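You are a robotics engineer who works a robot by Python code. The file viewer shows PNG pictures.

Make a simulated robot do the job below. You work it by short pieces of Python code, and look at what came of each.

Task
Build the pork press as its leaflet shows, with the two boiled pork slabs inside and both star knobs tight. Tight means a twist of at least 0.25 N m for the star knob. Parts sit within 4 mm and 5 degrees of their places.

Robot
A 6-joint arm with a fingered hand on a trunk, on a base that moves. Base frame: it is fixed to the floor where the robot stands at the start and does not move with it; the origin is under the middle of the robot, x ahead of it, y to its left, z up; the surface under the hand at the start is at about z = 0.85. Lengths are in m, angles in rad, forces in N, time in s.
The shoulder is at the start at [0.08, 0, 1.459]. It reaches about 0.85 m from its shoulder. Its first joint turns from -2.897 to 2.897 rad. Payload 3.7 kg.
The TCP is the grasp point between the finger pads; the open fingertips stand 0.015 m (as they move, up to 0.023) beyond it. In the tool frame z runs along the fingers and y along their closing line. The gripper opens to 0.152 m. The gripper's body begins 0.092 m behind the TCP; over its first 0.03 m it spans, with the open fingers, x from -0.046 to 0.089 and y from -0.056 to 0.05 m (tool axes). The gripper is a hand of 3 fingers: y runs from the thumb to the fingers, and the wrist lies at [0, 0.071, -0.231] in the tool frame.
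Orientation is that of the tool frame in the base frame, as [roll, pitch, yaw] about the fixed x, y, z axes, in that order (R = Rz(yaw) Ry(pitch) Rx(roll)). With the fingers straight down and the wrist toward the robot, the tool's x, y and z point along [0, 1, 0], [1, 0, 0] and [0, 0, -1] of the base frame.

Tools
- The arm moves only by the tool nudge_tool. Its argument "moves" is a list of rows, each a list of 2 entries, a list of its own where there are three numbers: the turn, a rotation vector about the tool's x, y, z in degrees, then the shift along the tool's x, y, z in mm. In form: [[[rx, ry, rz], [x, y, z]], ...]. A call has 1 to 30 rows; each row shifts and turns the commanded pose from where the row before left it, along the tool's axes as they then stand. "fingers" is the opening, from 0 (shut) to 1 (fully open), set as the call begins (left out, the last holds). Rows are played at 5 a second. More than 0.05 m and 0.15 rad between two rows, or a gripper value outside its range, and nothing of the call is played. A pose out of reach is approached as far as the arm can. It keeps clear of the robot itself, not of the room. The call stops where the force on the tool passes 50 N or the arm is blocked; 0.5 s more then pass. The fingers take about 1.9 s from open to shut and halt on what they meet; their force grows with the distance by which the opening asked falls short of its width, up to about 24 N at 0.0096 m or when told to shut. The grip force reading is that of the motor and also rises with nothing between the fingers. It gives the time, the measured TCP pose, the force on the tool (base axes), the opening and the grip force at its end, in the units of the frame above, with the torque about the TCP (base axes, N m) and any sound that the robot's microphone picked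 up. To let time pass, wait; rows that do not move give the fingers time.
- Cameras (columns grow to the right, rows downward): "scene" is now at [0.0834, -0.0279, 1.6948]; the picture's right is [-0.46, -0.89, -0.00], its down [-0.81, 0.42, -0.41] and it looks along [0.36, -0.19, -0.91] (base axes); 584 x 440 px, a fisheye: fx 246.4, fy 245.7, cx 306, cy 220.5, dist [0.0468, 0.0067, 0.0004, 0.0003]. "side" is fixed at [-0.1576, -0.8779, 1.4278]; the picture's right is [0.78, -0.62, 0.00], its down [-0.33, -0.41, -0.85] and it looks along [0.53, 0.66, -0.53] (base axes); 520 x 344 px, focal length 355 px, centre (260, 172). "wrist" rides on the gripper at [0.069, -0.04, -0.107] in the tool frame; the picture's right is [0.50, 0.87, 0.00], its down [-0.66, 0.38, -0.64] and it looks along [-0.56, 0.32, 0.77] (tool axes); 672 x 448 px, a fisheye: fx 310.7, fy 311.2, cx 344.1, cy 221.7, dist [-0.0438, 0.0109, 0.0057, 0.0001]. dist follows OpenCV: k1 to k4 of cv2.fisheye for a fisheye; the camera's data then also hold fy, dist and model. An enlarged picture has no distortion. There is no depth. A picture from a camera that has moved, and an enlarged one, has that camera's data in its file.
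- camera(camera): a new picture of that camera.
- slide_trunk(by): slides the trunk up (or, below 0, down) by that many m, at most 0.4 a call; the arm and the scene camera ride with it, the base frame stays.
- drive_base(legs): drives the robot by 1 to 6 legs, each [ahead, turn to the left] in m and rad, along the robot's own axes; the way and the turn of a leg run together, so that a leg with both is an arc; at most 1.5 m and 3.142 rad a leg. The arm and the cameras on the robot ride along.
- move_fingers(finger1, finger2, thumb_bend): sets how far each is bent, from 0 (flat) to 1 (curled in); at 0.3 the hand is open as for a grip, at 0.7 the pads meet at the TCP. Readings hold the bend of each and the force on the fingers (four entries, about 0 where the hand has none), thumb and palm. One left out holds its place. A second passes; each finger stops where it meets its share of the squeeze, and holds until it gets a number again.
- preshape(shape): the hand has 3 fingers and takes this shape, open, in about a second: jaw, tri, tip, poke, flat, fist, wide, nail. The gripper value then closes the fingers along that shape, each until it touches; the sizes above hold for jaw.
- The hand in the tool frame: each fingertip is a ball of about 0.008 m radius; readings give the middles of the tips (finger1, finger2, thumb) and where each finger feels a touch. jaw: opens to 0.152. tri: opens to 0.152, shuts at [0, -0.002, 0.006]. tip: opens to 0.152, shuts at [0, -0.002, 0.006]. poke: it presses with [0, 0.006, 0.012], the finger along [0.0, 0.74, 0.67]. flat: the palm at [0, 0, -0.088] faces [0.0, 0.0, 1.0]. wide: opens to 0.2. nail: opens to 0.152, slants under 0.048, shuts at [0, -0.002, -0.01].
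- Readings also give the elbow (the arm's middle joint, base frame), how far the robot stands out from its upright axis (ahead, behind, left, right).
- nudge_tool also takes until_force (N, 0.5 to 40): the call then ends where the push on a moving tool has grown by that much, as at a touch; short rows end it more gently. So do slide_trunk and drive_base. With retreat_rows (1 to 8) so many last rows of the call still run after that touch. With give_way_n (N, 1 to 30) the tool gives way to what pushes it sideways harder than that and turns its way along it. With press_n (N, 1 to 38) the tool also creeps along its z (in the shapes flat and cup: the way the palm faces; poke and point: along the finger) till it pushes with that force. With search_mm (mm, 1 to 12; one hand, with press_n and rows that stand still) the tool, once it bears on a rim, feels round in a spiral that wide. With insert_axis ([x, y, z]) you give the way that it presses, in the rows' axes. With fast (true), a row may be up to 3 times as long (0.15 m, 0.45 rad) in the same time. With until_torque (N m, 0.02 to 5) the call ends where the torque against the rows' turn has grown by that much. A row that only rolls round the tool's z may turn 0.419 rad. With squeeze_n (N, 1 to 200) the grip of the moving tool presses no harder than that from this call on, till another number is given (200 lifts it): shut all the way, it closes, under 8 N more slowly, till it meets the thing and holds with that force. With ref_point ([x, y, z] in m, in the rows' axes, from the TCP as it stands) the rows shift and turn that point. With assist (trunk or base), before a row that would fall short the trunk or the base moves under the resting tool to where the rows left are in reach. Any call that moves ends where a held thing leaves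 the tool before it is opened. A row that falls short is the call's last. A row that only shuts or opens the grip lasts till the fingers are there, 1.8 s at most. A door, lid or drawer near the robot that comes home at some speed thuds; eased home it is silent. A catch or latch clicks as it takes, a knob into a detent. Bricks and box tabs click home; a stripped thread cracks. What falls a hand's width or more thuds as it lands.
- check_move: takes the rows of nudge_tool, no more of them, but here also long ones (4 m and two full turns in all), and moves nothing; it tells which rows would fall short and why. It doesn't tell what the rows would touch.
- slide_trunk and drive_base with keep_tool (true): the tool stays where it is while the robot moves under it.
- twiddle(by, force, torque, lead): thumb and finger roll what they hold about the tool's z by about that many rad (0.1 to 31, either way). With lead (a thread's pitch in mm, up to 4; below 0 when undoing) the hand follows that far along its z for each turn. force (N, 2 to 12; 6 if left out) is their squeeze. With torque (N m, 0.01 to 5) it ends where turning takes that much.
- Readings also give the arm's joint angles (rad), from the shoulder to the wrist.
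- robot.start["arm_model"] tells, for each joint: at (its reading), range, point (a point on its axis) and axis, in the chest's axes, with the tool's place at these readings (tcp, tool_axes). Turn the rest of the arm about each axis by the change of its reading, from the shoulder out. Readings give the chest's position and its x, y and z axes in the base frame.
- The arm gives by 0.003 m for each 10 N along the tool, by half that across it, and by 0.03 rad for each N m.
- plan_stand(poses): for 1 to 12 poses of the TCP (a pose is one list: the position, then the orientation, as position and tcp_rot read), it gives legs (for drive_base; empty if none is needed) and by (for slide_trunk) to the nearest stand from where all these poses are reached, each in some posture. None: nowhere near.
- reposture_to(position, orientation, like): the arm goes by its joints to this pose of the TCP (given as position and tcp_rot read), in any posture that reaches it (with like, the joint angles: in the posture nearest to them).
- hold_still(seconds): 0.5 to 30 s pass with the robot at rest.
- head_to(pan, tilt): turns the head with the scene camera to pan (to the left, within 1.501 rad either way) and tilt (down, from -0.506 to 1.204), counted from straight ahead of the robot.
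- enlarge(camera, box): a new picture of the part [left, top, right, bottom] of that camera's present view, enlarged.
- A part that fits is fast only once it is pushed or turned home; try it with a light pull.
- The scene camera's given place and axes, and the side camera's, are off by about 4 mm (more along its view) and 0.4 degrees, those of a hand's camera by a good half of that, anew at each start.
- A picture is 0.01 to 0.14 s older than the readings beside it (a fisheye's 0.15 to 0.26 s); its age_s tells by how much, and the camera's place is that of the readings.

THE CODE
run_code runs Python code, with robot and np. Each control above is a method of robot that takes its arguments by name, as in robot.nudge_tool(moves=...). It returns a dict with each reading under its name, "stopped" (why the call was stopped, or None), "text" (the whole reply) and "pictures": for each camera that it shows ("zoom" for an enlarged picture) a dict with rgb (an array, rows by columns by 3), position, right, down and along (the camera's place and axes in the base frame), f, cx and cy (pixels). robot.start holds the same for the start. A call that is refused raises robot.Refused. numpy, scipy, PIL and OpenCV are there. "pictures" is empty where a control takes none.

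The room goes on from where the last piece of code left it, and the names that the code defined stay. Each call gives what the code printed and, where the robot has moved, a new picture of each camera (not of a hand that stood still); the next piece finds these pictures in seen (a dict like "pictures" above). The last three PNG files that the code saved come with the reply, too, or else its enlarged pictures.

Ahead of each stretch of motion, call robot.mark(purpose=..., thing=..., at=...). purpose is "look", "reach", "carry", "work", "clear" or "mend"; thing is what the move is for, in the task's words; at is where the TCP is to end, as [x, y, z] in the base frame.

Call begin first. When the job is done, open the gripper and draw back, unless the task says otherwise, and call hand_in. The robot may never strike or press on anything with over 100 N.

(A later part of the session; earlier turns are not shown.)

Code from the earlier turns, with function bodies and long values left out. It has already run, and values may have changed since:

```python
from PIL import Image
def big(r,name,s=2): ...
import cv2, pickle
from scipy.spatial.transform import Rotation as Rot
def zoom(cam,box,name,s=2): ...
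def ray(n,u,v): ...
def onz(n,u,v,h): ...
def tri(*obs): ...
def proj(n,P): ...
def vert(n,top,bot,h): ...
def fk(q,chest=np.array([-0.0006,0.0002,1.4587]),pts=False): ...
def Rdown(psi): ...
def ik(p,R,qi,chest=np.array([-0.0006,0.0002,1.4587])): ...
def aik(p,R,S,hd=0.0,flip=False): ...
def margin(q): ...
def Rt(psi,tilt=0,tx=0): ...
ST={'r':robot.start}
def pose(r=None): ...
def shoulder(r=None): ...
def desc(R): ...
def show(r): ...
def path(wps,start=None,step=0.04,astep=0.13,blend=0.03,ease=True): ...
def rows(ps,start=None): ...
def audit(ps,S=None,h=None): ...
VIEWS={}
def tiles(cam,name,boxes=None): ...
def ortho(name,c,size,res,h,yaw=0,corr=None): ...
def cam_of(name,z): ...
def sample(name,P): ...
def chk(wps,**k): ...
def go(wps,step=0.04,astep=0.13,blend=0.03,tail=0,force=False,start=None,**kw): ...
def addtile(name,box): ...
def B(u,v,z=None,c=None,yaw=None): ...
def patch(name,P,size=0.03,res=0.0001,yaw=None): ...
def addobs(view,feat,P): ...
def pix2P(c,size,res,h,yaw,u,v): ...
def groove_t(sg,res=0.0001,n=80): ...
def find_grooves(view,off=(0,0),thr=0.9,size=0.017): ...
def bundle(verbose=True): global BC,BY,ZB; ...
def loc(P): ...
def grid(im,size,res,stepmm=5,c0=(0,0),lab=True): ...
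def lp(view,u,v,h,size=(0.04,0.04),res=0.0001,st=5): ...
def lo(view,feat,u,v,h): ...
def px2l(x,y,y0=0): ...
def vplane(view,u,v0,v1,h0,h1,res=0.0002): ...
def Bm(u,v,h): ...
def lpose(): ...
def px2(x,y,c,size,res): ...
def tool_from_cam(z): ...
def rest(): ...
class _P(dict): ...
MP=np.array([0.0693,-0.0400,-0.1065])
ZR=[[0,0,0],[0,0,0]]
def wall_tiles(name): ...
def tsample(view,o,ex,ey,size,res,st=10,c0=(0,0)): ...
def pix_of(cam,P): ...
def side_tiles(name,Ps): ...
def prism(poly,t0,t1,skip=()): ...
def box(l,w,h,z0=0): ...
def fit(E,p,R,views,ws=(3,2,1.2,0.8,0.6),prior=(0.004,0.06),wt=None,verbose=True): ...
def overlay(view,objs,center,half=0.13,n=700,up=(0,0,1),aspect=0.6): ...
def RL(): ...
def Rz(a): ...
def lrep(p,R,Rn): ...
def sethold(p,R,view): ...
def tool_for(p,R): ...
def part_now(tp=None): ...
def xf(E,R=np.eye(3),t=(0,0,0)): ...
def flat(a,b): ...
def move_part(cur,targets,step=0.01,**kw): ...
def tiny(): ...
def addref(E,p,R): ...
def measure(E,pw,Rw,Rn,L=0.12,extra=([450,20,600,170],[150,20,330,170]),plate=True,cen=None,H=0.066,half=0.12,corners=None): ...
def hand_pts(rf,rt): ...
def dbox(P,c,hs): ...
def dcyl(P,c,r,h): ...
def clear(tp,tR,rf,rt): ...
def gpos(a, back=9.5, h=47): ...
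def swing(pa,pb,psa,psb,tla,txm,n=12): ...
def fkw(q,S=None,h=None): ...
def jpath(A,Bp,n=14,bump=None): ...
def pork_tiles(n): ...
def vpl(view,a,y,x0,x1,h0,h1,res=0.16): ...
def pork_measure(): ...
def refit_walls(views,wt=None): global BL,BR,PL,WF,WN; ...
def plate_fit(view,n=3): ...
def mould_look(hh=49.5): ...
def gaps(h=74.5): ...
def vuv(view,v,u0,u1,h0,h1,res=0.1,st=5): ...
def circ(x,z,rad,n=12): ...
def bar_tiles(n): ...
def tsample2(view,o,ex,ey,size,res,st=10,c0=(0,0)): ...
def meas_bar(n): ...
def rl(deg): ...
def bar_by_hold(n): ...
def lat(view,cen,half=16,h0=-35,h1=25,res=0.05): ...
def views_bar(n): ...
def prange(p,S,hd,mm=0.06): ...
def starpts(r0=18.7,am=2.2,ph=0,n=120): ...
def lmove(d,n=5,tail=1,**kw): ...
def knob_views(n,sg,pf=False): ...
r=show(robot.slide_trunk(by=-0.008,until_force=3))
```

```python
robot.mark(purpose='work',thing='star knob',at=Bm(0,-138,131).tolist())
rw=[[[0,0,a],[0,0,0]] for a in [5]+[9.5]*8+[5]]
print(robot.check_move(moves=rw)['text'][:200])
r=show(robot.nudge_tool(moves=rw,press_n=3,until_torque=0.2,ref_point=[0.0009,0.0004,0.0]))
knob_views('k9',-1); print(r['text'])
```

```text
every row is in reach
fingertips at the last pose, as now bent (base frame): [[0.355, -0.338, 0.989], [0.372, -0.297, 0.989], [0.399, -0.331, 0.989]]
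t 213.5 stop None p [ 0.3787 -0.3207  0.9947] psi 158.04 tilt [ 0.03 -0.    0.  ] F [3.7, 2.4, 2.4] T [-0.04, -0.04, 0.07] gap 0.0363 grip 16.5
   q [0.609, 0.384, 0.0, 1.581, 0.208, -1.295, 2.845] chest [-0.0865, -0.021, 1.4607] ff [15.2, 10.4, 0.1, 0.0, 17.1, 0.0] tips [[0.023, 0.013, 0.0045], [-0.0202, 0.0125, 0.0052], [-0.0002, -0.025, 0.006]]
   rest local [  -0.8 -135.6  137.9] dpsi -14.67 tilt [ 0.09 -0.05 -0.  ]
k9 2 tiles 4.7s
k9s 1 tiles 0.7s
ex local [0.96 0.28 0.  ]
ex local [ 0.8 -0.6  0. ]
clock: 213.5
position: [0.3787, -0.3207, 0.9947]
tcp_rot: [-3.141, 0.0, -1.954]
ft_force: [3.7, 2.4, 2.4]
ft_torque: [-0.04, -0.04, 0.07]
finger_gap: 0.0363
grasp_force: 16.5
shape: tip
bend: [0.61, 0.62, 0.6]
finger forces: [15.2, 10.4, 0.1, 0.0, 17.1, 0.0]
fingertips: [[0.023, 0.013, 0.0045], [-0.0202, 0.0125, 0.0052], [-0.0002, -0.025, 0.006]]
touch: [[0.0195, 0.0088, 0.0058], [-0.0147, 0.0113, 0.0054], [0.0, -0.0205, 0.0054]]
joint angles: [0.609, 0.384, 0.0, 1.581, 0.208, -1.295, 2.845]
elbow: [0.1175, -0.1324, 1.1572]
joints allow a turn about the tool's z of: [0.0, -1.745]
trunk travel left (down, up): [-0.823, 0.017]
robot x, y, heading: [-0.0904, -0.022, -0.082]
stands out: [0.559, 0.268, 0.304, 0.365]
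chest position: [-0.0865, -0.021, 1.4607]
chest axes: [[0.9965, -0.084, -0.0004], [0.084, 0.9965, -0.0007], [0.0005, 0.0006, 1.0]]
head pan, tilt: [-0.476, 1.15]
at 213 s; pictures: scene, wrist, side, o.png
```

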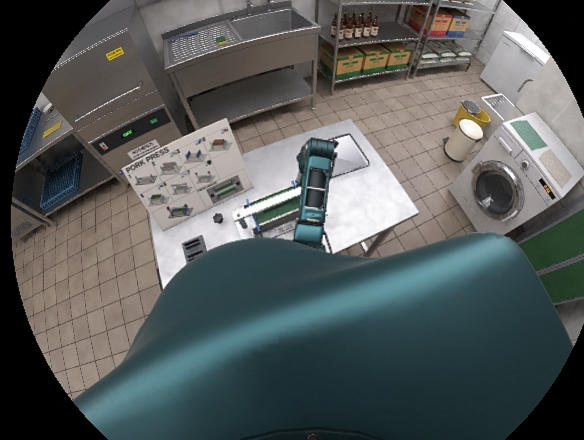

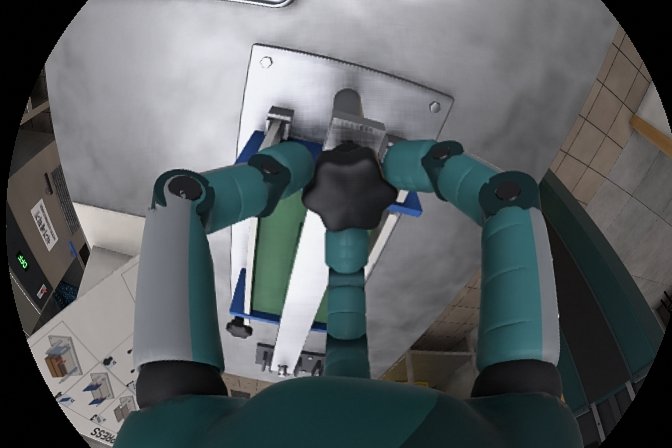

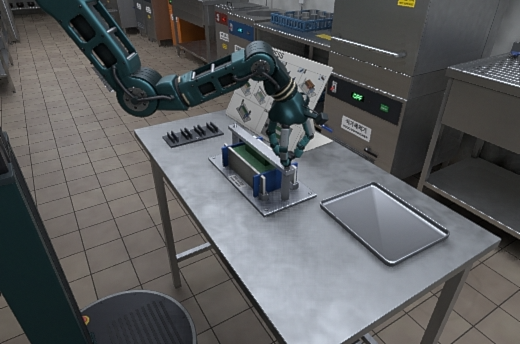

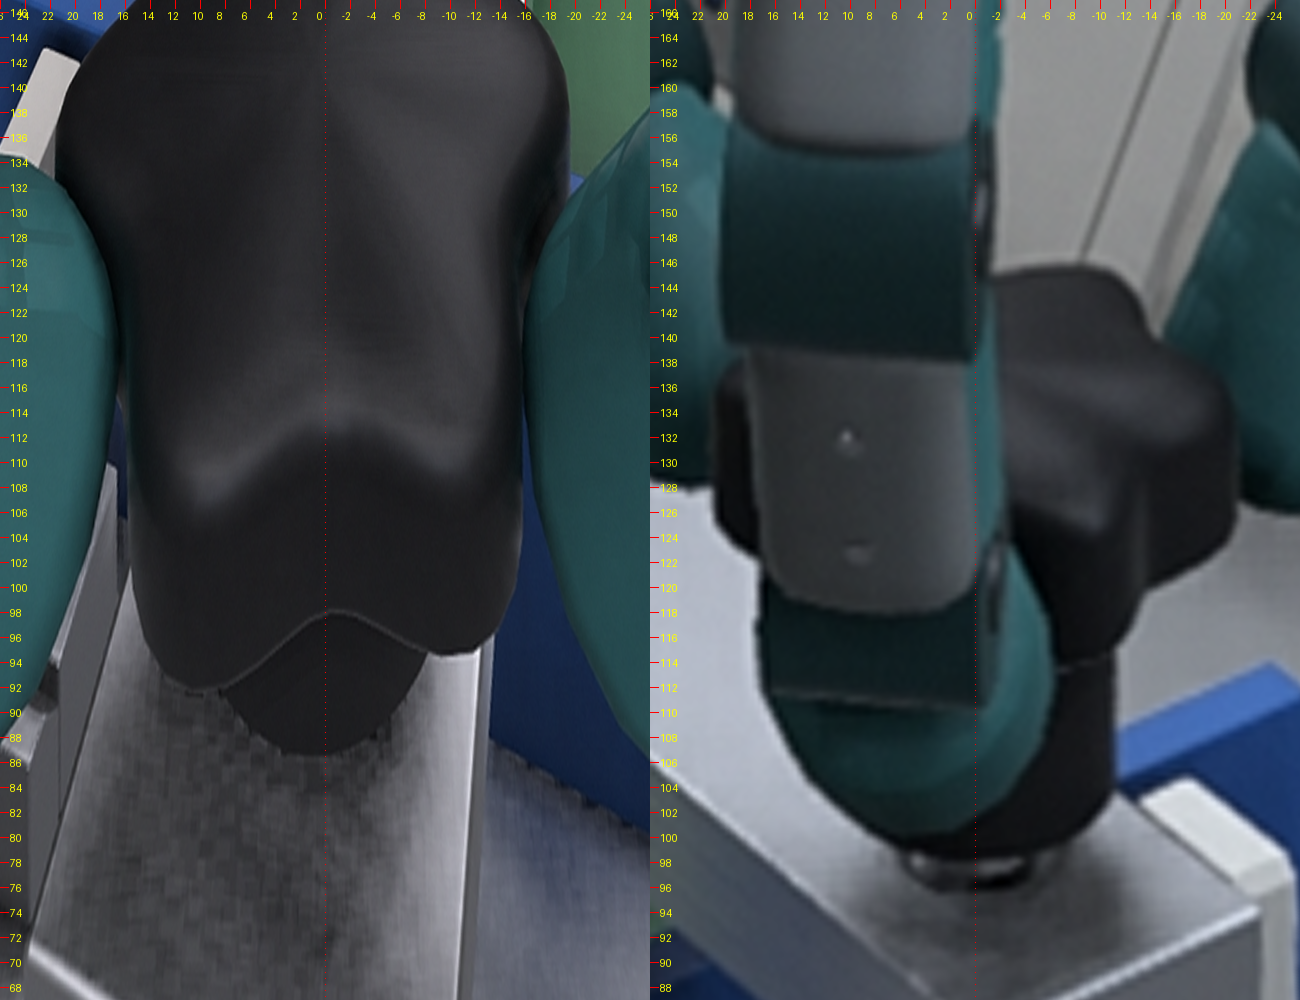

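```python
r=show(robot.twiddle(by=3.14,force=8,torque=0.2,lead=1.5))
knob_views('k10',-1); print(r['text'])
```

```text
t 247.1 stop None p [ 0.3781 -0.3214  0.9935] psi -141.97 tilt [ 0.55 -0.69 -0.  ] F [-0.4, -0.1, -0.4] T [0.01, 0.02, -0.02] gap 0.0456 grip 0.0
   q [0.717, 0.564, 0.0, 1.265, 0.714, -1.709, 1.827] chest [-0.0882, -0.0223, 1.4588] ff [0.0, 0.0, 0.1, 0.0, 0.0, 0.0] tips [[0.0285, 0.0158, 0.0059], [-0.0281, 0.0163, 0.0062], [-0.0004, -0.0315, 0.0056]]
   rest local [  -0.5 -136.9  136.3] dpsi -44.70 tilt [ 0.61 -0.83 -0.  ]
k10 2 tiles 4.4s
k10s 1 tiles 0.8s
ex local [0.24 0.97 0.  ]
ex local [ 0.8 -0.6  0. ]
clock: 247.1
position: [0.3781, -0.3214, 0.9935]
tcp_rot: [-3.132, 0.012, -0.907]
ft_force: [-0.4, -0.1, -0.4]
mean force: [-0.15, 0.13, -0.56]
ft_torque: [0.01, 0.02, -0.02]
finger_gap: 0.0456
grasp_force: 0.0
shape: tip
bend: [0.58, 0.57, 0.58]
finger forces: [0.0, 0.0, 0.1, 0.0, 0.0, 0.0]
fingertips: [[0.0285, 0.0158, 0.0059], [-0.0281, 0.0163, 0.0062], [-0.0004, -0.0315, 0.0056]]
joint angles: [0.717, 0.564, 0.0, 1.265, 0.714, -1.709, 1.827]
elbow: [0.1403, -0.1831, 1.1906]
trunk travel left (down, up): [-0.82, 0.02]
robot x, y, heading: [-0.0904, -0.022, -0.082]
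stands out: [0.596, 0.268, 0.304, 0.373]
chest position: [-0.0882, -0.0223, 1.4588]
chest axes: [[0.9965, -0.084, 0.0], [0.084, 0.9965, 0.0001], [0.0, -0.0001, 1.0]]
head pan, tilt: [-0.476, 1.15]
fingers rolled: 3.142
strokes: 4
at 247 s; pictures: scene, wrist, side, o.png
```

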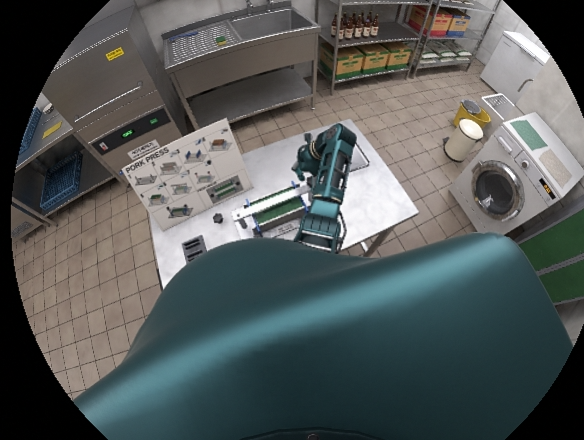

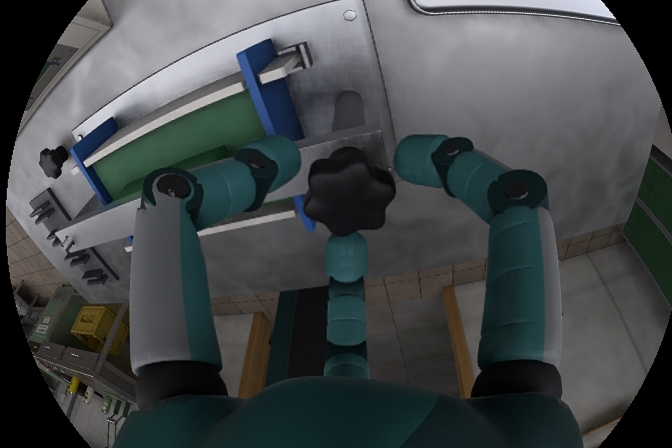

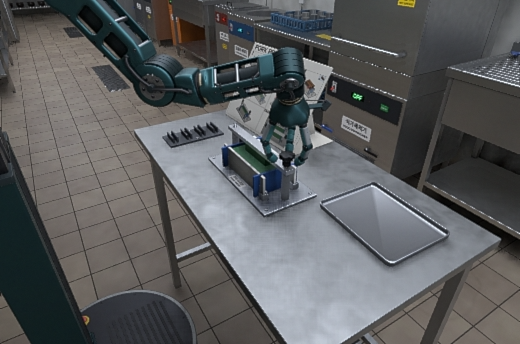

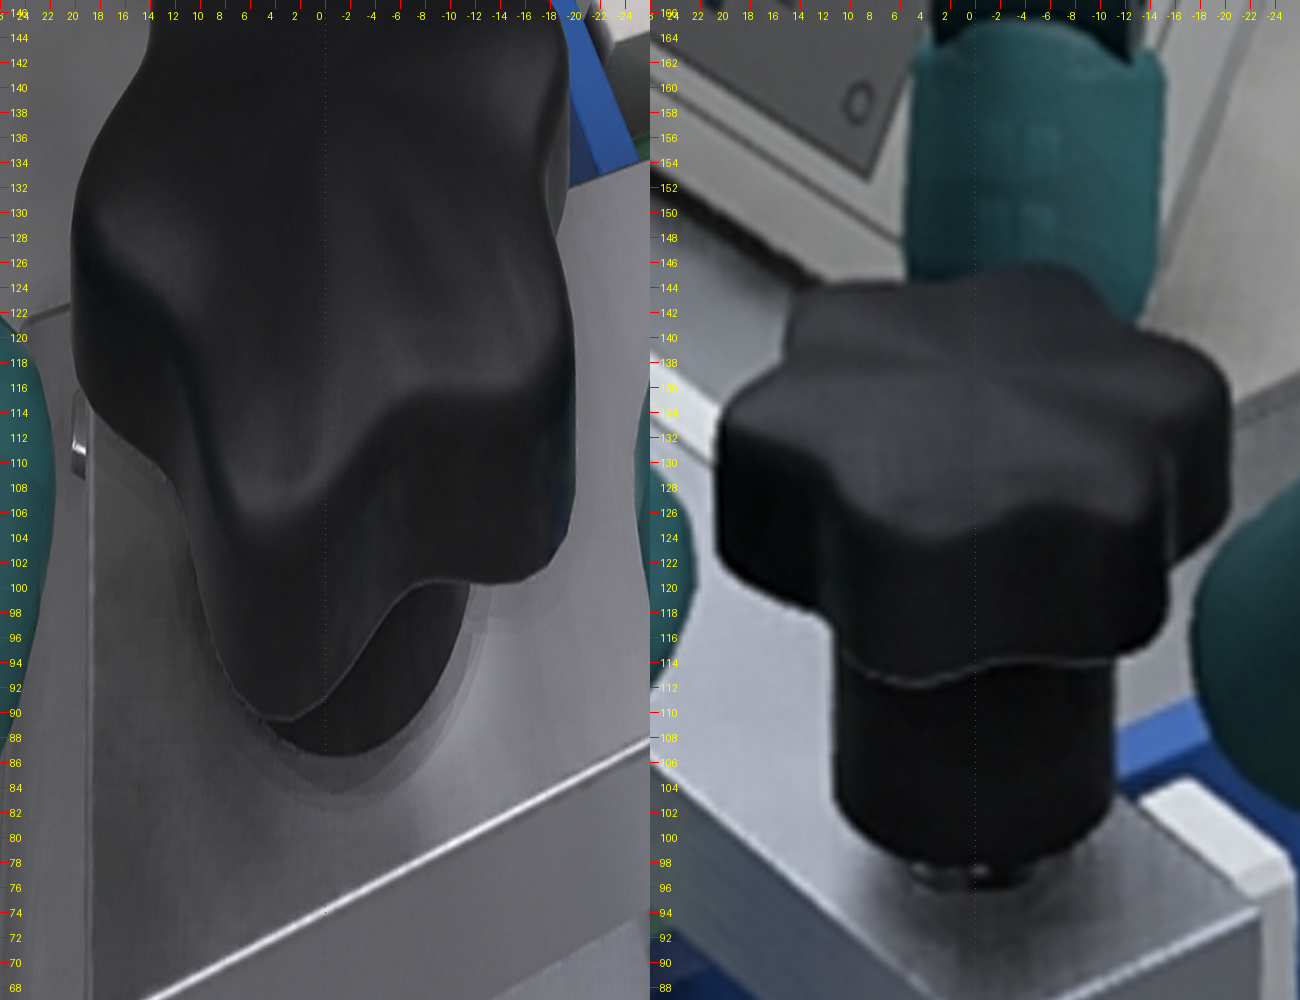

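```python
from scipy.optimize import minimize
from scipy.ndimage import map_coordinates, gaussian_filter
MPmm=np.array(MP)*1000
def kfind(z=None,z0=2.0,draw=False,c0=(0,0),fixz=False):
    """knob in the tool frame: x,y, z of top, valley phase (deg, about tool z, 0 = valleys face the fingers)"""
    if z is None: z=robot.enlarge(camera='wrist',box=[280,110,415,245])['pictures']['zoom']
    im=z['rgb'].astype(np.float32); teal=gaussian_filter(((im[...,1]>im[...,0]*1.3+4)&(im[...,2]>im[...,0]*1.25+4)&(np.abs(im[...,1]-im[...,2])<0.2*im[...,1])).astype(np.float32),5)
    G=gaussian_filter(np.log(im.max(2)+8),1.2)
    tp,tR=tool_from_cam(z); Rc=np.column_stack([z['right'],z['down'],z['along']]); cp=np.array(z['position'])
    t=np.linspace(0,2*np.pi,180,endpoint=False)
    def pr(P): q=((P/1000)@tR.T+tp-cp)@Rc; return np.stack([q[:,1]/q[:,2]*z['f']+z['cy']-.5,q[:,0]/q[:,2]*z['f']+z['cx']-.5])
    def pts(x):
        r=18.9+2.15*np.cos(6*t); a=t+np.radians(x[3]); P=np.stack([x[0]+r*np.cos(a),x[1]+r*np.sin(a)],1)
        T=np.roll(P,-1,0)-np.roll(P,1,0); N=np.stack([T[:,1],-T[:,0]],1); N/=np.linalg.norm(N,axis=1)[:,None]
        d=MPmm[:2]-P; f=(N*d).sum(1)/np.linalg.norm(d,axis=1); Z_=np.where(f>0,x[2]+12,x[2]+1.6); P=P-N*np.where(f>0,0,0.25)[:,None]
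        return np.c_[P,Z_],np.c_[N,0*Z_],np.abs(f)>0.15
    def sc(x,w):
        P,N,ok=pts(x); o=pr(P+N*w); i=pr(P-N*w); ok=ok&(map_coordinates(teal,o,order=1,mode='nearest')<0.1)
        return -(np.tanh(2*(map_coordinates(G,o,order=1,mode='nearest')-map_coordinates(G,i,order=1,mode='nearest')))*ok).sum()
    best=min(([c0[0]+dx,c0[1]+dy,z0,ph] for dx in (-3,-1.5,0,1.5,3) for dy in (-3,-1.5,0,1.5,3) for ph in range(-30,30,6)),key=lambda x:sc(x,1.2)); x=np.array(best,float)
    for w in (1.0,0.5,0.3):
        x=minimize(lambda y:sc(y,w)+(50 if fixz else 0.3)*(y[2]-z0)**2,x,method='Nelder-Mead',options=dict(initial_simplex=np.vstack([x,x+np.diag([.6,.6,1,2])*w]),xatol=0.02,fatol=0.02)).x
    x[3]=(x[3]+30)%60-30
    if draw:
        o=z['rgb'].copy(); P,N,ok=pts(x)
        for v,u in pr(P).T[ok]: cv2.circle(o,(int(u+.5),int(v+.5)),1,(255,0,0),-1)
        return x,o
    return x
out=[]
for n in ('k5','k9','k10'):
    x,o=kfind(VIEWS[n]['tiles'][0],draw=True); print(n,x.round(1)); out.append(cv2.resize(o,(500,500)))
Image.fromarray(np.hstack(out)).save('o.png')
```

```text
k5 [ 3.   0.9  1.  -2.3]
k9 [ 2.7  1.4  0.6 -5. ]
k10 [  1.    1.9  -0.2 -17.3]
at 247 s; pictures: o.png
```

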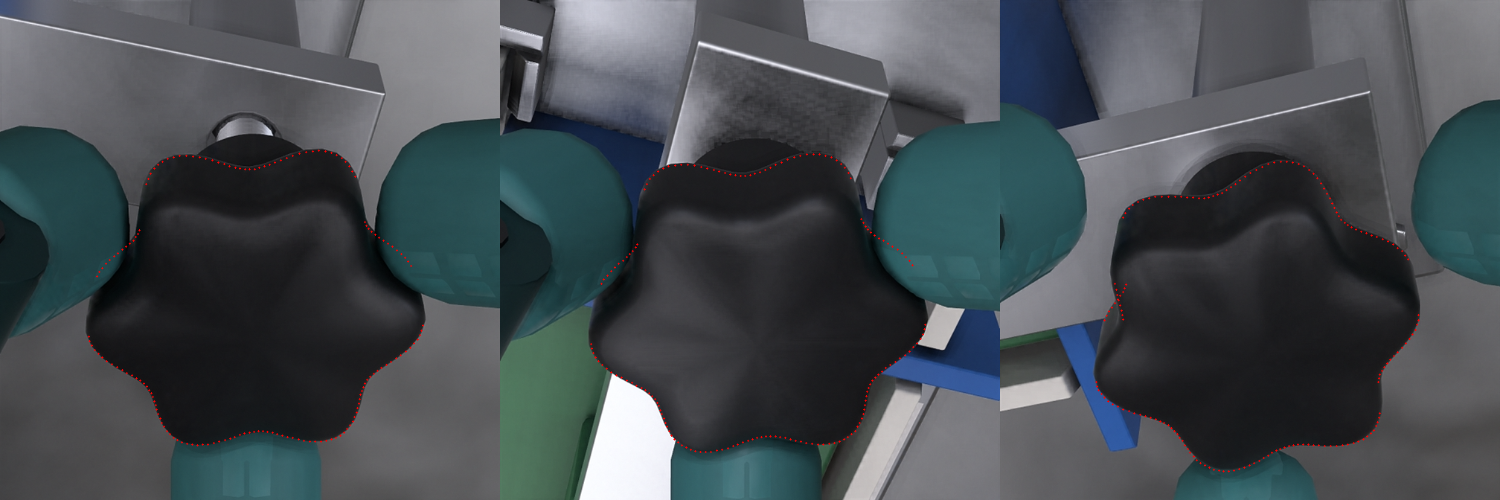

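```python
def brief(r,tag=''):
    ST['r']=r; p,R=pose(r); psi,e=desc(R)
    print(tag,'t %.1f'%r['clock'],'STOP '+r['stopped'] if r['stopped'] else '','loc',loc(p).round(1),'psi %.1f'%(psi%360),'F',r['ft_force'],'T',r['ft_torque'],'gap',r['finger_gap'],'ff',[r['finger forces'][i] for i in (0,1,4)])
    for l in r['text'].split('\n'):
        if l.startswith('sound') or 'heard' in l or (':' not in l and l.strip()): print('   >>',l)
    return r
def turnrows(ang,n,dz=0,dxy=(0,0),ease=True,dR=None):
    """turn about the tool's z by ang, shift dxy (present tool axes) and dz spread over the rows"""
    w=np.ones(n)
    if ease and n>2: w[0]=w[-1]=0.55
    s=np.cumsum(w)/w.sum(); ps=[]
    for x in s:
        R=Rot.from_rotvec([0,0,np.radians(ang)*x]).as_matrix()
        if dR is not None: R=Rot.from_rotvec(np.array(dR)*x).as_matrix()@R
        ps.append((np.array([dxy[0],dxy[1],dz])*x/1000,R))
    return rows(ps,(np.zeros(3),np.eye(3)))
KB=np.array([2.0,1.5])
def back(ang,dxy=(0,0),dz=0,dR=None,n=5,lead=1):
    r=brief(robot.nudge_tool(moves=[ZR]*lead+turnrows(-ang,n,dz,dxy,dR=dR),fingers=0.37),'back')
    x=kfind(); print('      knob',(x[:2]-KB).round(1),'z %.1f phase %.1f'%(x[2],x[3])); return x
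def turn(ang,sq=10,tq=0.15,n=6,dxy=(0,0),pitch=1.5):
    return brief(robot.nudge_tool(moves=[ZR]*2+turnrows(ang,n,pitch*ang/360,dxy),fingers=0,squeeze_n=sq,until_torque=tq),'turn')
tp,tR=ST['rest']; dR=Rot.from_matrix(tR.T@Rt(desc(tR)[0])).as_rotvec()
x=back(28,dxy=(-0.8,0.3),dz=-1.0,dR=dR,n=4,lead=0)
r=turn(90)
x=back(90)
r=turn(90)
knob_views('k11',-1)
```

```text
back t 248.4  loc [  -1.3 -135.9  136.2] psi 246.1 F [0.1, -0.3, -1.2] T [0.01, 0.02, 0.01] gap 0.0551 ff [0.0, 0.0, 0.0]
      knob [-0.9  0.6] z 0.4 phase 9.7
turn t 251.3  loc [   0.2 -136.6  136.8] psi 155.9 F [2.3, 0.1, -0.5] T [0.0, -0.01, 0.02] gap 0.0321 ff [8.1, 7.7, 8.4]
back t 254.0  loc [  -2.5 -135.6  135.7] psi 246.1 F [-0.4, 0.4, -0.5] T [0.0, 0.02, -0.03] gap 0.0553 ff [0.0, 0.0, 0.1]
      knob [-0.2  0.1] z 0.8 phase -18.0
turn t 256.7  loc [   0.7 -137.   136.2] psi 155.6 F [2.0, 0.0, -0.6] T [0.0, -0.05, 0.04] gap 0.0295 ff [9.2, 8.0, 9.8]
   rest local [  -0.2 -137.3  136. ] dpsi -17.03 tilt [0.13 0.08 0.  ]
k11 2 tiles 3.8s
k11s 1 tiles 0.8s
ex local [0.97 0.25 0.  ]
ex local [ 0.8 -0.6  0. ]
at 257 s; pictures: scene, wrist, side, o.png
```

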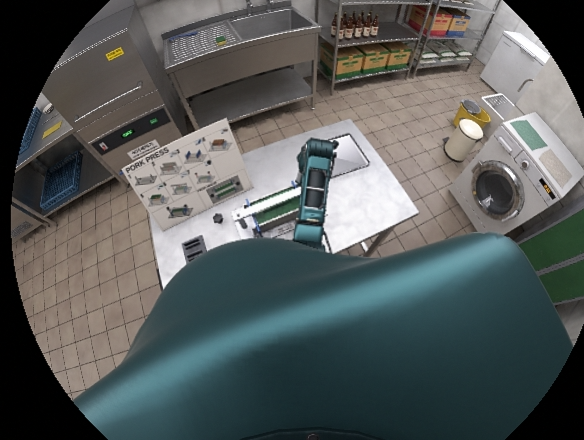

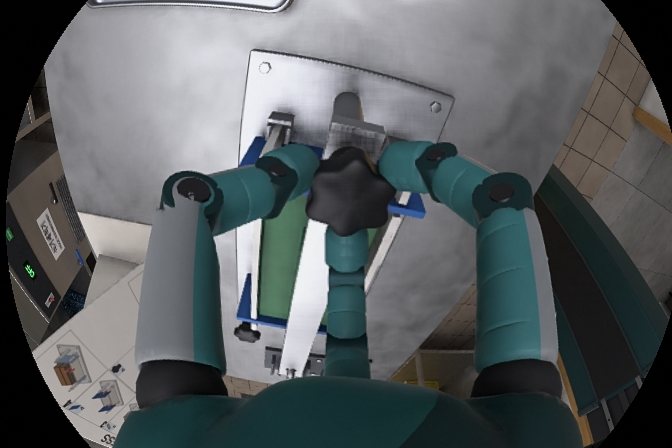

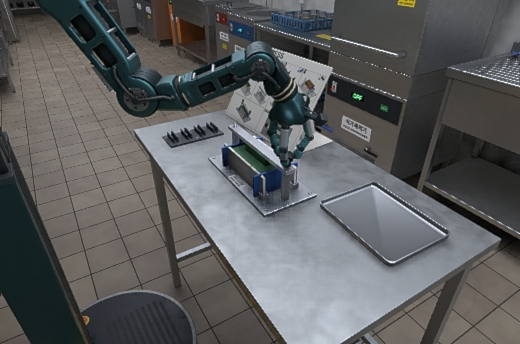

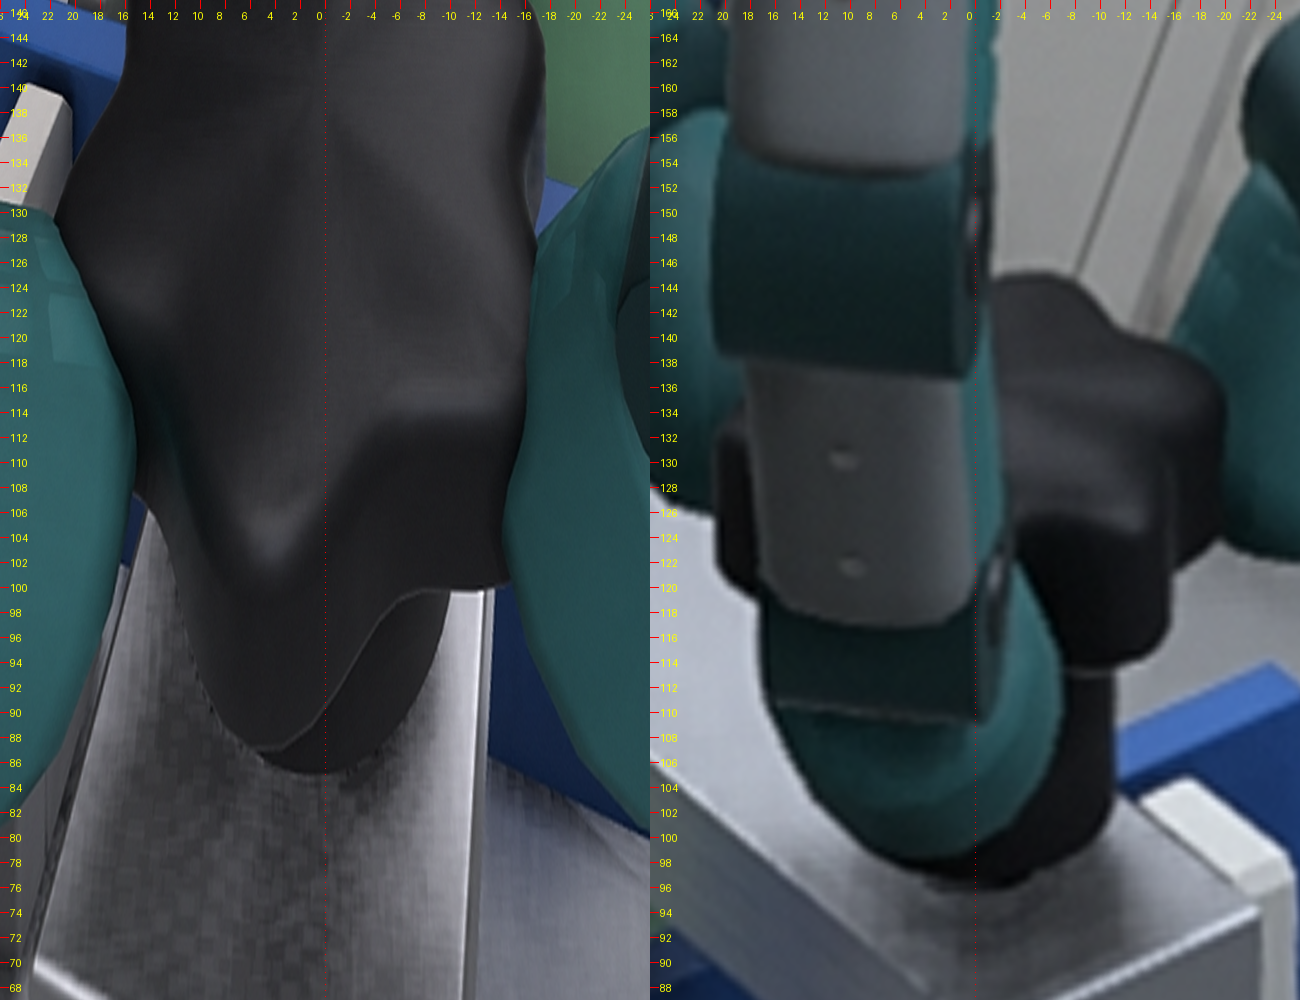

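```python
LOG=[]
def run_down(nmax,ang=90):
    for i in range(nmax):
        x=back(ang)
        if ST['r']['stopped'] or np.linalg.norm(x[:2]-KB)>3: print('halt'); return
        r=turn(ang); LOG.append((round(x[3],1),r['finger_gap']))
        if r['stopped'] or np.linalg.norm(r['ft_force'])>8: print('halt'); return
run_down(10)
knob_views('k12',-1); print(sorted(LOG))
```

```text
back t 259.4  loc [  -0.7 -134.4  135.1] psi 246.3 F [-0.2, 0.1, 0.8] T [-0.03, -0.01, 0.02] gap 0.0566 ff [0.0, 0.0, 0.0]
      knob [-0.6  0.6] z 1.2 phase 8.5
turn t 262.6  loc [   0.1 -136.5  134.8] psi 155.8 F [1.9, -0.2, -0.2] T [-0.02, -0.02, 0.04] gap 0.0355 ff [7.7, 6.9, 7.8]
back t 265.3  loc [  -2.5 -137.1  135. ] psi 245.9 F [-0.3, 0.2, 0.0] T [0.05, -0.01, 0.01] gap 0.0568 ff [0.1, 0.0, 0.0]
      knob [ 0.  -0.2] z 0.4 phase -18.6
turn t 268.6  loc [  -0.9 -136.7  135. ] psi 155.5 F [0.9, 0.9, -1.0] T [0.01, -0.03, 0.03] gap 0.032 ff [4.7, 6.1, 5.1]
back t 271.4  loc [  -1.7 -135.9  135. ] psi 245.9 F [-0.8, 0.0, 0.4] T [0.01, 0.02, 0.01] gap 0.0563 ff [0.0, 0.0, 0.0]
      knob [0.1 0.9] z -0.1 phase 8.7
turn t 274.5  loc [  -0.6 -136.3  133.7] psi 155.9 F [2.4, 0.9, 0.3] T [0.02, -0.02, 0.05] gap 0.0351 ff [6.4, 6.0, 6.6]
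back t 277.2  loc [  -1.  -136.9  134.1] psi 245.8 F [0.2, -0.3, 0.1] T [0.0, -0.02, 0.02] gap 0.0562 ff [0.0, 0.1, 0.0]
      knob [ 0.1 -1.2] z 0.8 phase -18.7
turn t 280.3  loc [  -0.8 -136.9  135. ] psi 155.7 F [1.1, 2.2, 0.0] T [-0.02, -0.02, 0.03] gap 0.0326 ff [5.7, 5.9, 6.8]
back t 283.0  loc [  -1.2 -136.3  133.8] psi 245.9 F [0.0, 0.5, 0.6] T [0.0, 0.02, 0.03] gap 0.0563 ff [0.0, 0.0, 0.0]
      knob [-0.3 -0.1] z -0.0 phase 7.8
turn t 286.0  loc [  -1.3 -136.5  133.3] psi 155.5 F [0.6, 0.4, -0.2] T [0.0, -0.04, 0.08] gap 0.034 ff [7.7, 7.7, 8.8]
back t 288.7  loc [  -0.8 -136.2  134.5] psi 245.9 F [0.4, 0.3, 1.0] T [0.02, -0.01, 0.02] gap 0.0566 ff [0.1, 0.0, 0.0]
      knob [-1.2  0.2] z -0.2 phase -19.4
turn t 291.6  loc [   0.9 -138.1  133.2] psi 155.3 F [1.8, -0.6, -0.4] T [0.03, -0.03, 0.05] gap 0.0323 ff [6.1, 6.8, 7.5]
back t 294.2  loc [  -1.8 -137.8  134.8] psi 246.1 F [0.2, 0.5, -0.6] T [0.02, 0.0, 0.06] gap 0.0563 ff [0.0, 0.0, 0.0]
      knob [-0.5 -0.3] z 0.2 phase 7.7
turn t 297.3  loc [   0.1 -135.9  133.4] psi 155.7 F [2.9, -0.2, 0.2] T [-0.03, -0.02, 0.04] gap 0.0353 ff [5.0, 5.3, 6.8]
back t 299.8  loc [  -1.6 -135.7  132.4] psi 245.7 F [0.0, 1.6, 0.5] T [-0.01, 0.01, -0.04] gap 0.0578 ff [0.0, 0.1, 0.1]
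      knob [0.1 0.6] z -0.1 phase -20.8
turn t 302.8  loc [  -0.7 -136.   131.7] psi 155.5 F [2.5, 0.1, -0.1] T [0.01, -0.01, 0.06] gap 0.0318 ff [8.4, 8.0, 8.6]
back t 305.5  loc [  -2.  -136.   131.4] psi 245.7 F [-1.3, 0.2, 0.6] T [0.0, -0.02, -0.02] gap 0.0572 ff [0.0, 0.0, 0.0]
      knob [-0.   0.6] z -0.9 phase 7.3
turn t 308.8  loc [  -1.8 -137.3  131.5] psi 155.4 F [1.4, -0.2, 0.2] T [-0.03, -0.01, -0.01] gap 0.0357 ff [6.0, 5.6, 5.9]
back t 311.5  loc [  -1.7 -136.2  131.3] psi 245.9 F [-0.5, 0.3, -0.4] T [0.03, 0.0, -0.02] gap 0.0568 ff [0.1, 0.0, 0.1]
      knob [-0.   0.3] z 0.3 phase -20.4
turn t 314.4  loc [  -0.  -136.3  131.2] psi 155.5 F [2.4, 1.0, 0.6] T [0.01, -0.01, 0.03] gap 0.0334 ff [5.1, 5.7, 5.6]
   rest local [  -0.1 -137.8  132.8] dpsi -17.07 tilt [0.05 0.13 0.  ]
k12 2 tiles 3.8s
k12s 1 tiles 0.7s
ex local [0.97 0.25 0.  ]
ex local [ 0.8 -0.6  0. ]
[(np.float64(-20.8), 0.0318), (np.float64(-20.4), 0.0334), (np.float64(-19.4), 0.0323), (np.float64(-18.7), 0.0326), (np.float64(-18.6), 0.032), (np.float64(7.3), 0.0357), (np.float64(7.7), 0.0353), (np.float64(7.8), 0.034), (np.float64(8.5), 0.0355), (np.float64(8.7), 0.0351)]
at 314 s; pictures: scene, wrist, side, o.png
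```

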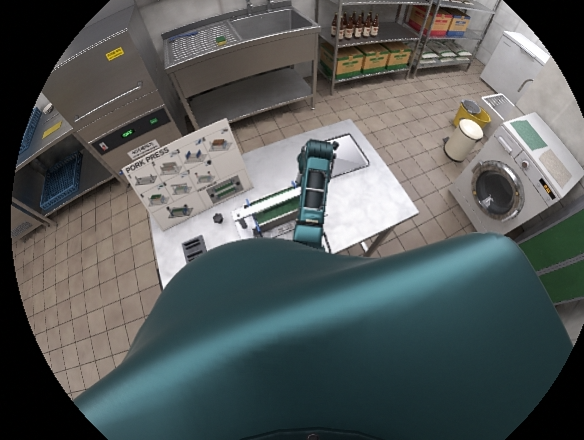

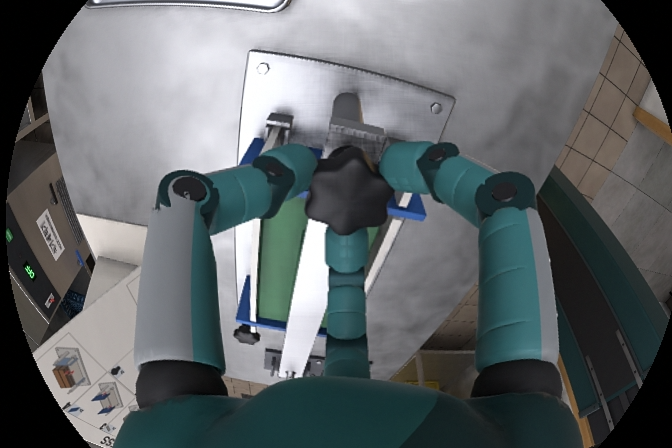

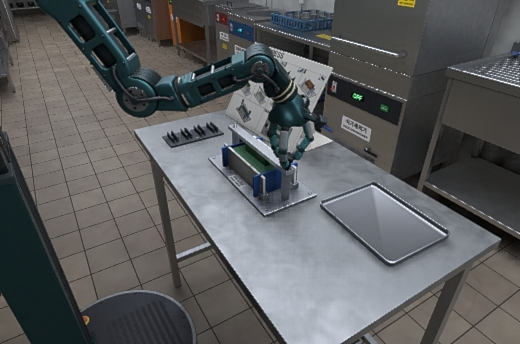

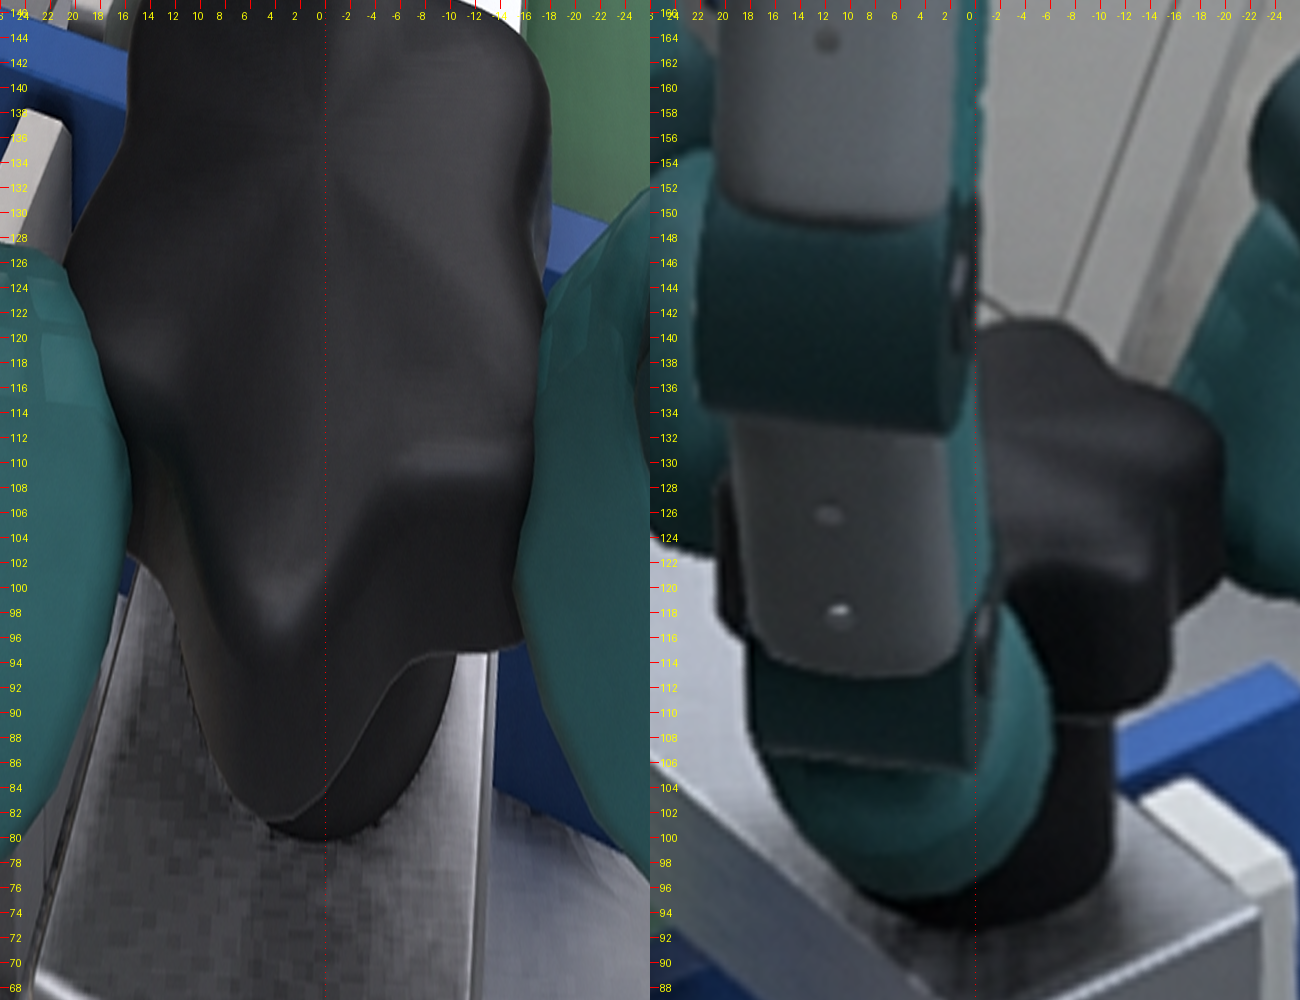

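```python
def bar_state(n):
    side_tiles(n,[Bm(u,v,h) for u in (-30,30) for v in (-165,165) for h in (80,135)])
    return np.hstack([lat(n,Bm(0,138,100),half=30,h0=-20,h1=30,res=0.1),lat(n,Bm(0,-138,100),half=30,h0=-25,h1=25,res=0.1)])
ims=[bar_state('q0')]
run_down(2); ims.append(bar_state('q1'))
Image.fromarray(np.vstack(ims)).save('o.png')
```

```text
q0 4 tiles 3.3s
ex local [ 0.89 -0.46  0.  ]
ex local [ 0.8 -0.6  0. ]
back t 317.2  loc [  -2.5 -136.9  132.4] psi 245.6 F [0.4, 0.7, -0.2] T [0.01, -0.02, 0.0] gap 0.057 ff [0.0, 0.0, 0.0]
      knob [-0.3  0.1] z 0.5 phase 7.9
turn t 320.7  loc [  -0.3 -135.6  131.6] psi 155.6 F [1.2, 0.1, -0.6] T [0.0, -0.02, 0.03] gap 0.0349 ff [4.5, 4.6, 5.3]
back t 323.5  loc [  -1.  -137.7  132.3] psi 245.5 F [-0.8, 0.3, 0.1] T [0.02, 0.01, 0.02] gap 0.0561 ff [0.0, 0.1, 0.0]
      knob [-0.8 -0.3] z 1.3 phase -19.4
turn t 326.5 STOP stopped in row 8: the torque grew by the amount asked; the commanded pose is now the measured one loc [  -0.  -137.   130.8] psi 164.4 F [0.9, 1.4, 0.2] T [0.05, 0.0, -0.18] gap 0.0318 ff [7.9, 8.8, 9.3]
halt
q1 4 tiles 3.0s
ex local [ 0.89 -0.46  0.  ]
ex local [ 0.8 -0.6  0. ]
at 327 s; pictures: scene, wrist, side, o.png
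```

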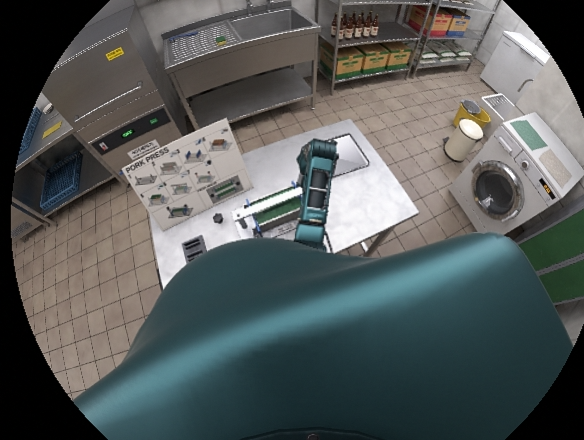

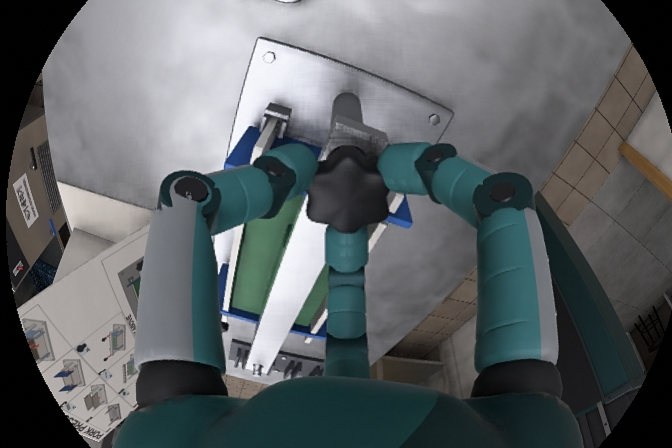

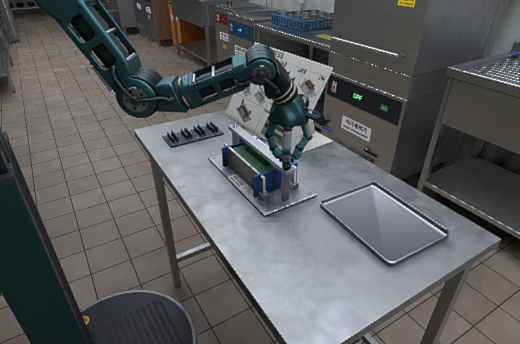

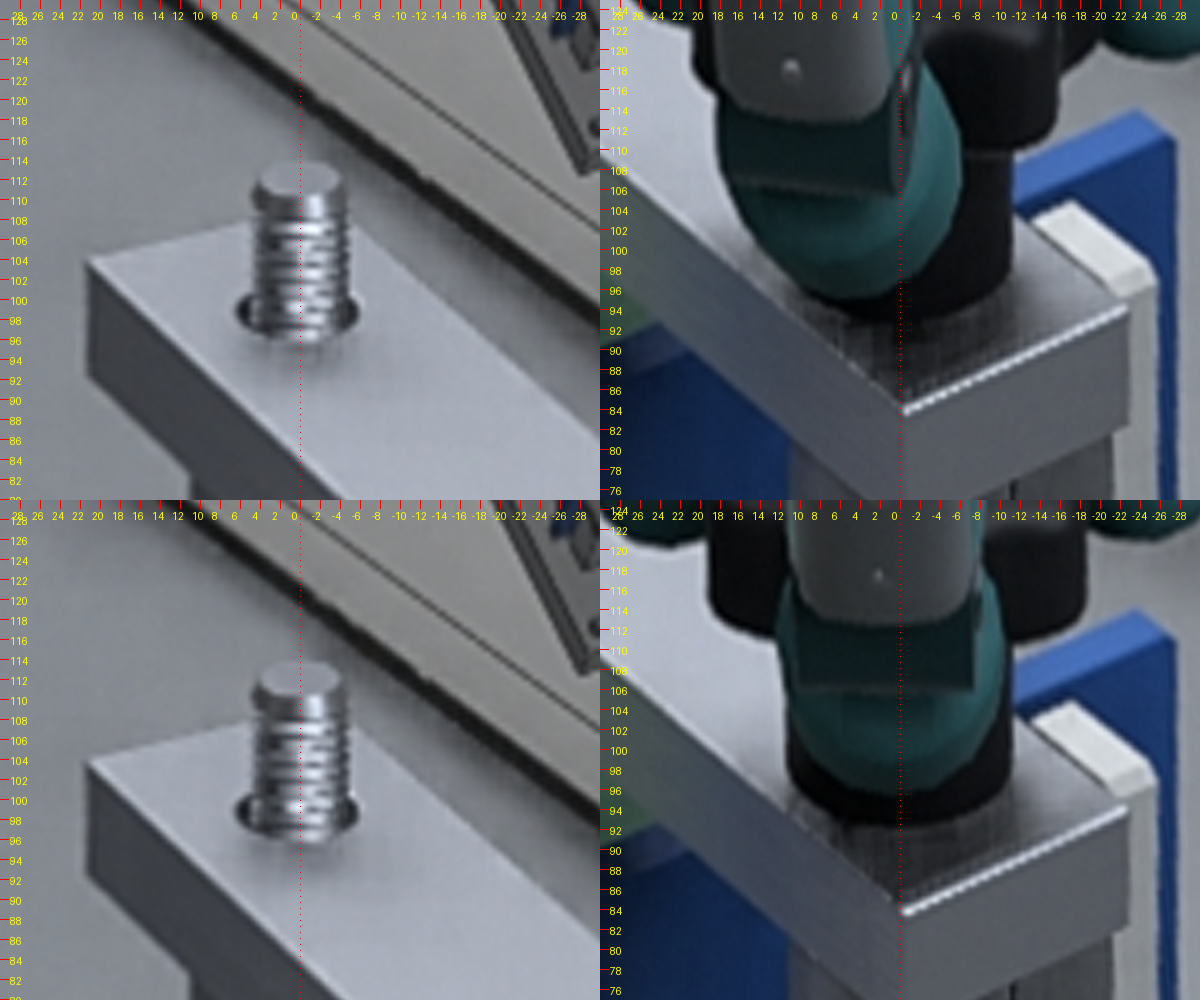

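```python
x0=kfind(); print(x0.round(1))
r=brief(robot.nudge_tool(moves=[ZR]*2+[[[0,0,1.0],[0,0,0]]]*6+[ZR]*2,fingers=0,squeeze_n=22,until_torque=0.56),'tighten')
x=kfind(); print(x.round(1)); print(r['text'])
```

```text
[  2.5   0.9   0.7 -25.3]
tighten t 329.4  loc [   0.2 -136.8  130.6] psi 159.5 F [-0.3, 1.0, 0.1] T [-0.03, 0.02, 0.35] gap 0.0318 ff [18.8, 19.1, 20.2]
[ 1.6  0.9  0.9 22.1]
clock: 329.4
position: [0.3785, -0.322, 0.9881]
tcp_rot: [3.141, -0.001, -1.929]
ft_force: [-0.3, 1.0, 0.1]
mean force: [-0.52, 0.37, 0.03]
ft_torque: [-0.03, 0.02, 0.35]
finger_gap: 0.0318
grasp_force: 22.2
shape: tip
bend: [0.62, 0.63, 0.62]
finger forces: [18.8, 19.1, 0.0, 0.0, 20.2, 0.1]
fingertips: [[0.02, 0.0115, 0.0049], [-0.0197, 0.0116, 0.0047], [0.0003, -0.0221, 0.0052]]
touch: [[0.0158, 0.0094, 0.0054], [-0.0157, 0.0086, 0.0057], [-0.0006, -0.0171, 0.0058]]
joint angles: [0.614, 0.386, 0.0, 1.56, 0.225, -1.285, 2.812]
elbow: [0.1133, -0.1313, 1.1588]
joints allow a turn about the tool's z of: [0.0, -1.745]
trunk travel left (down, up): [-0.82, 0.02]
robot x, y, heading: [-0.0904, -0.022, -0.082]
stands out: [0.557, 0.268, 0.304, 0.365]
chest position: [-0.0879, -0.021, 1.4589]
chest axes: [[0.9965, -0.084, -0.0002], [0.084, 0.9965, 0.0002], [0.0002, -0.0002, 1.0]]
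head pan, tilt: [-0.476, 1.15]
at 329 s; pictures: scene, wrist, side, 1156_zoom.png, 1158_zoom.png
```

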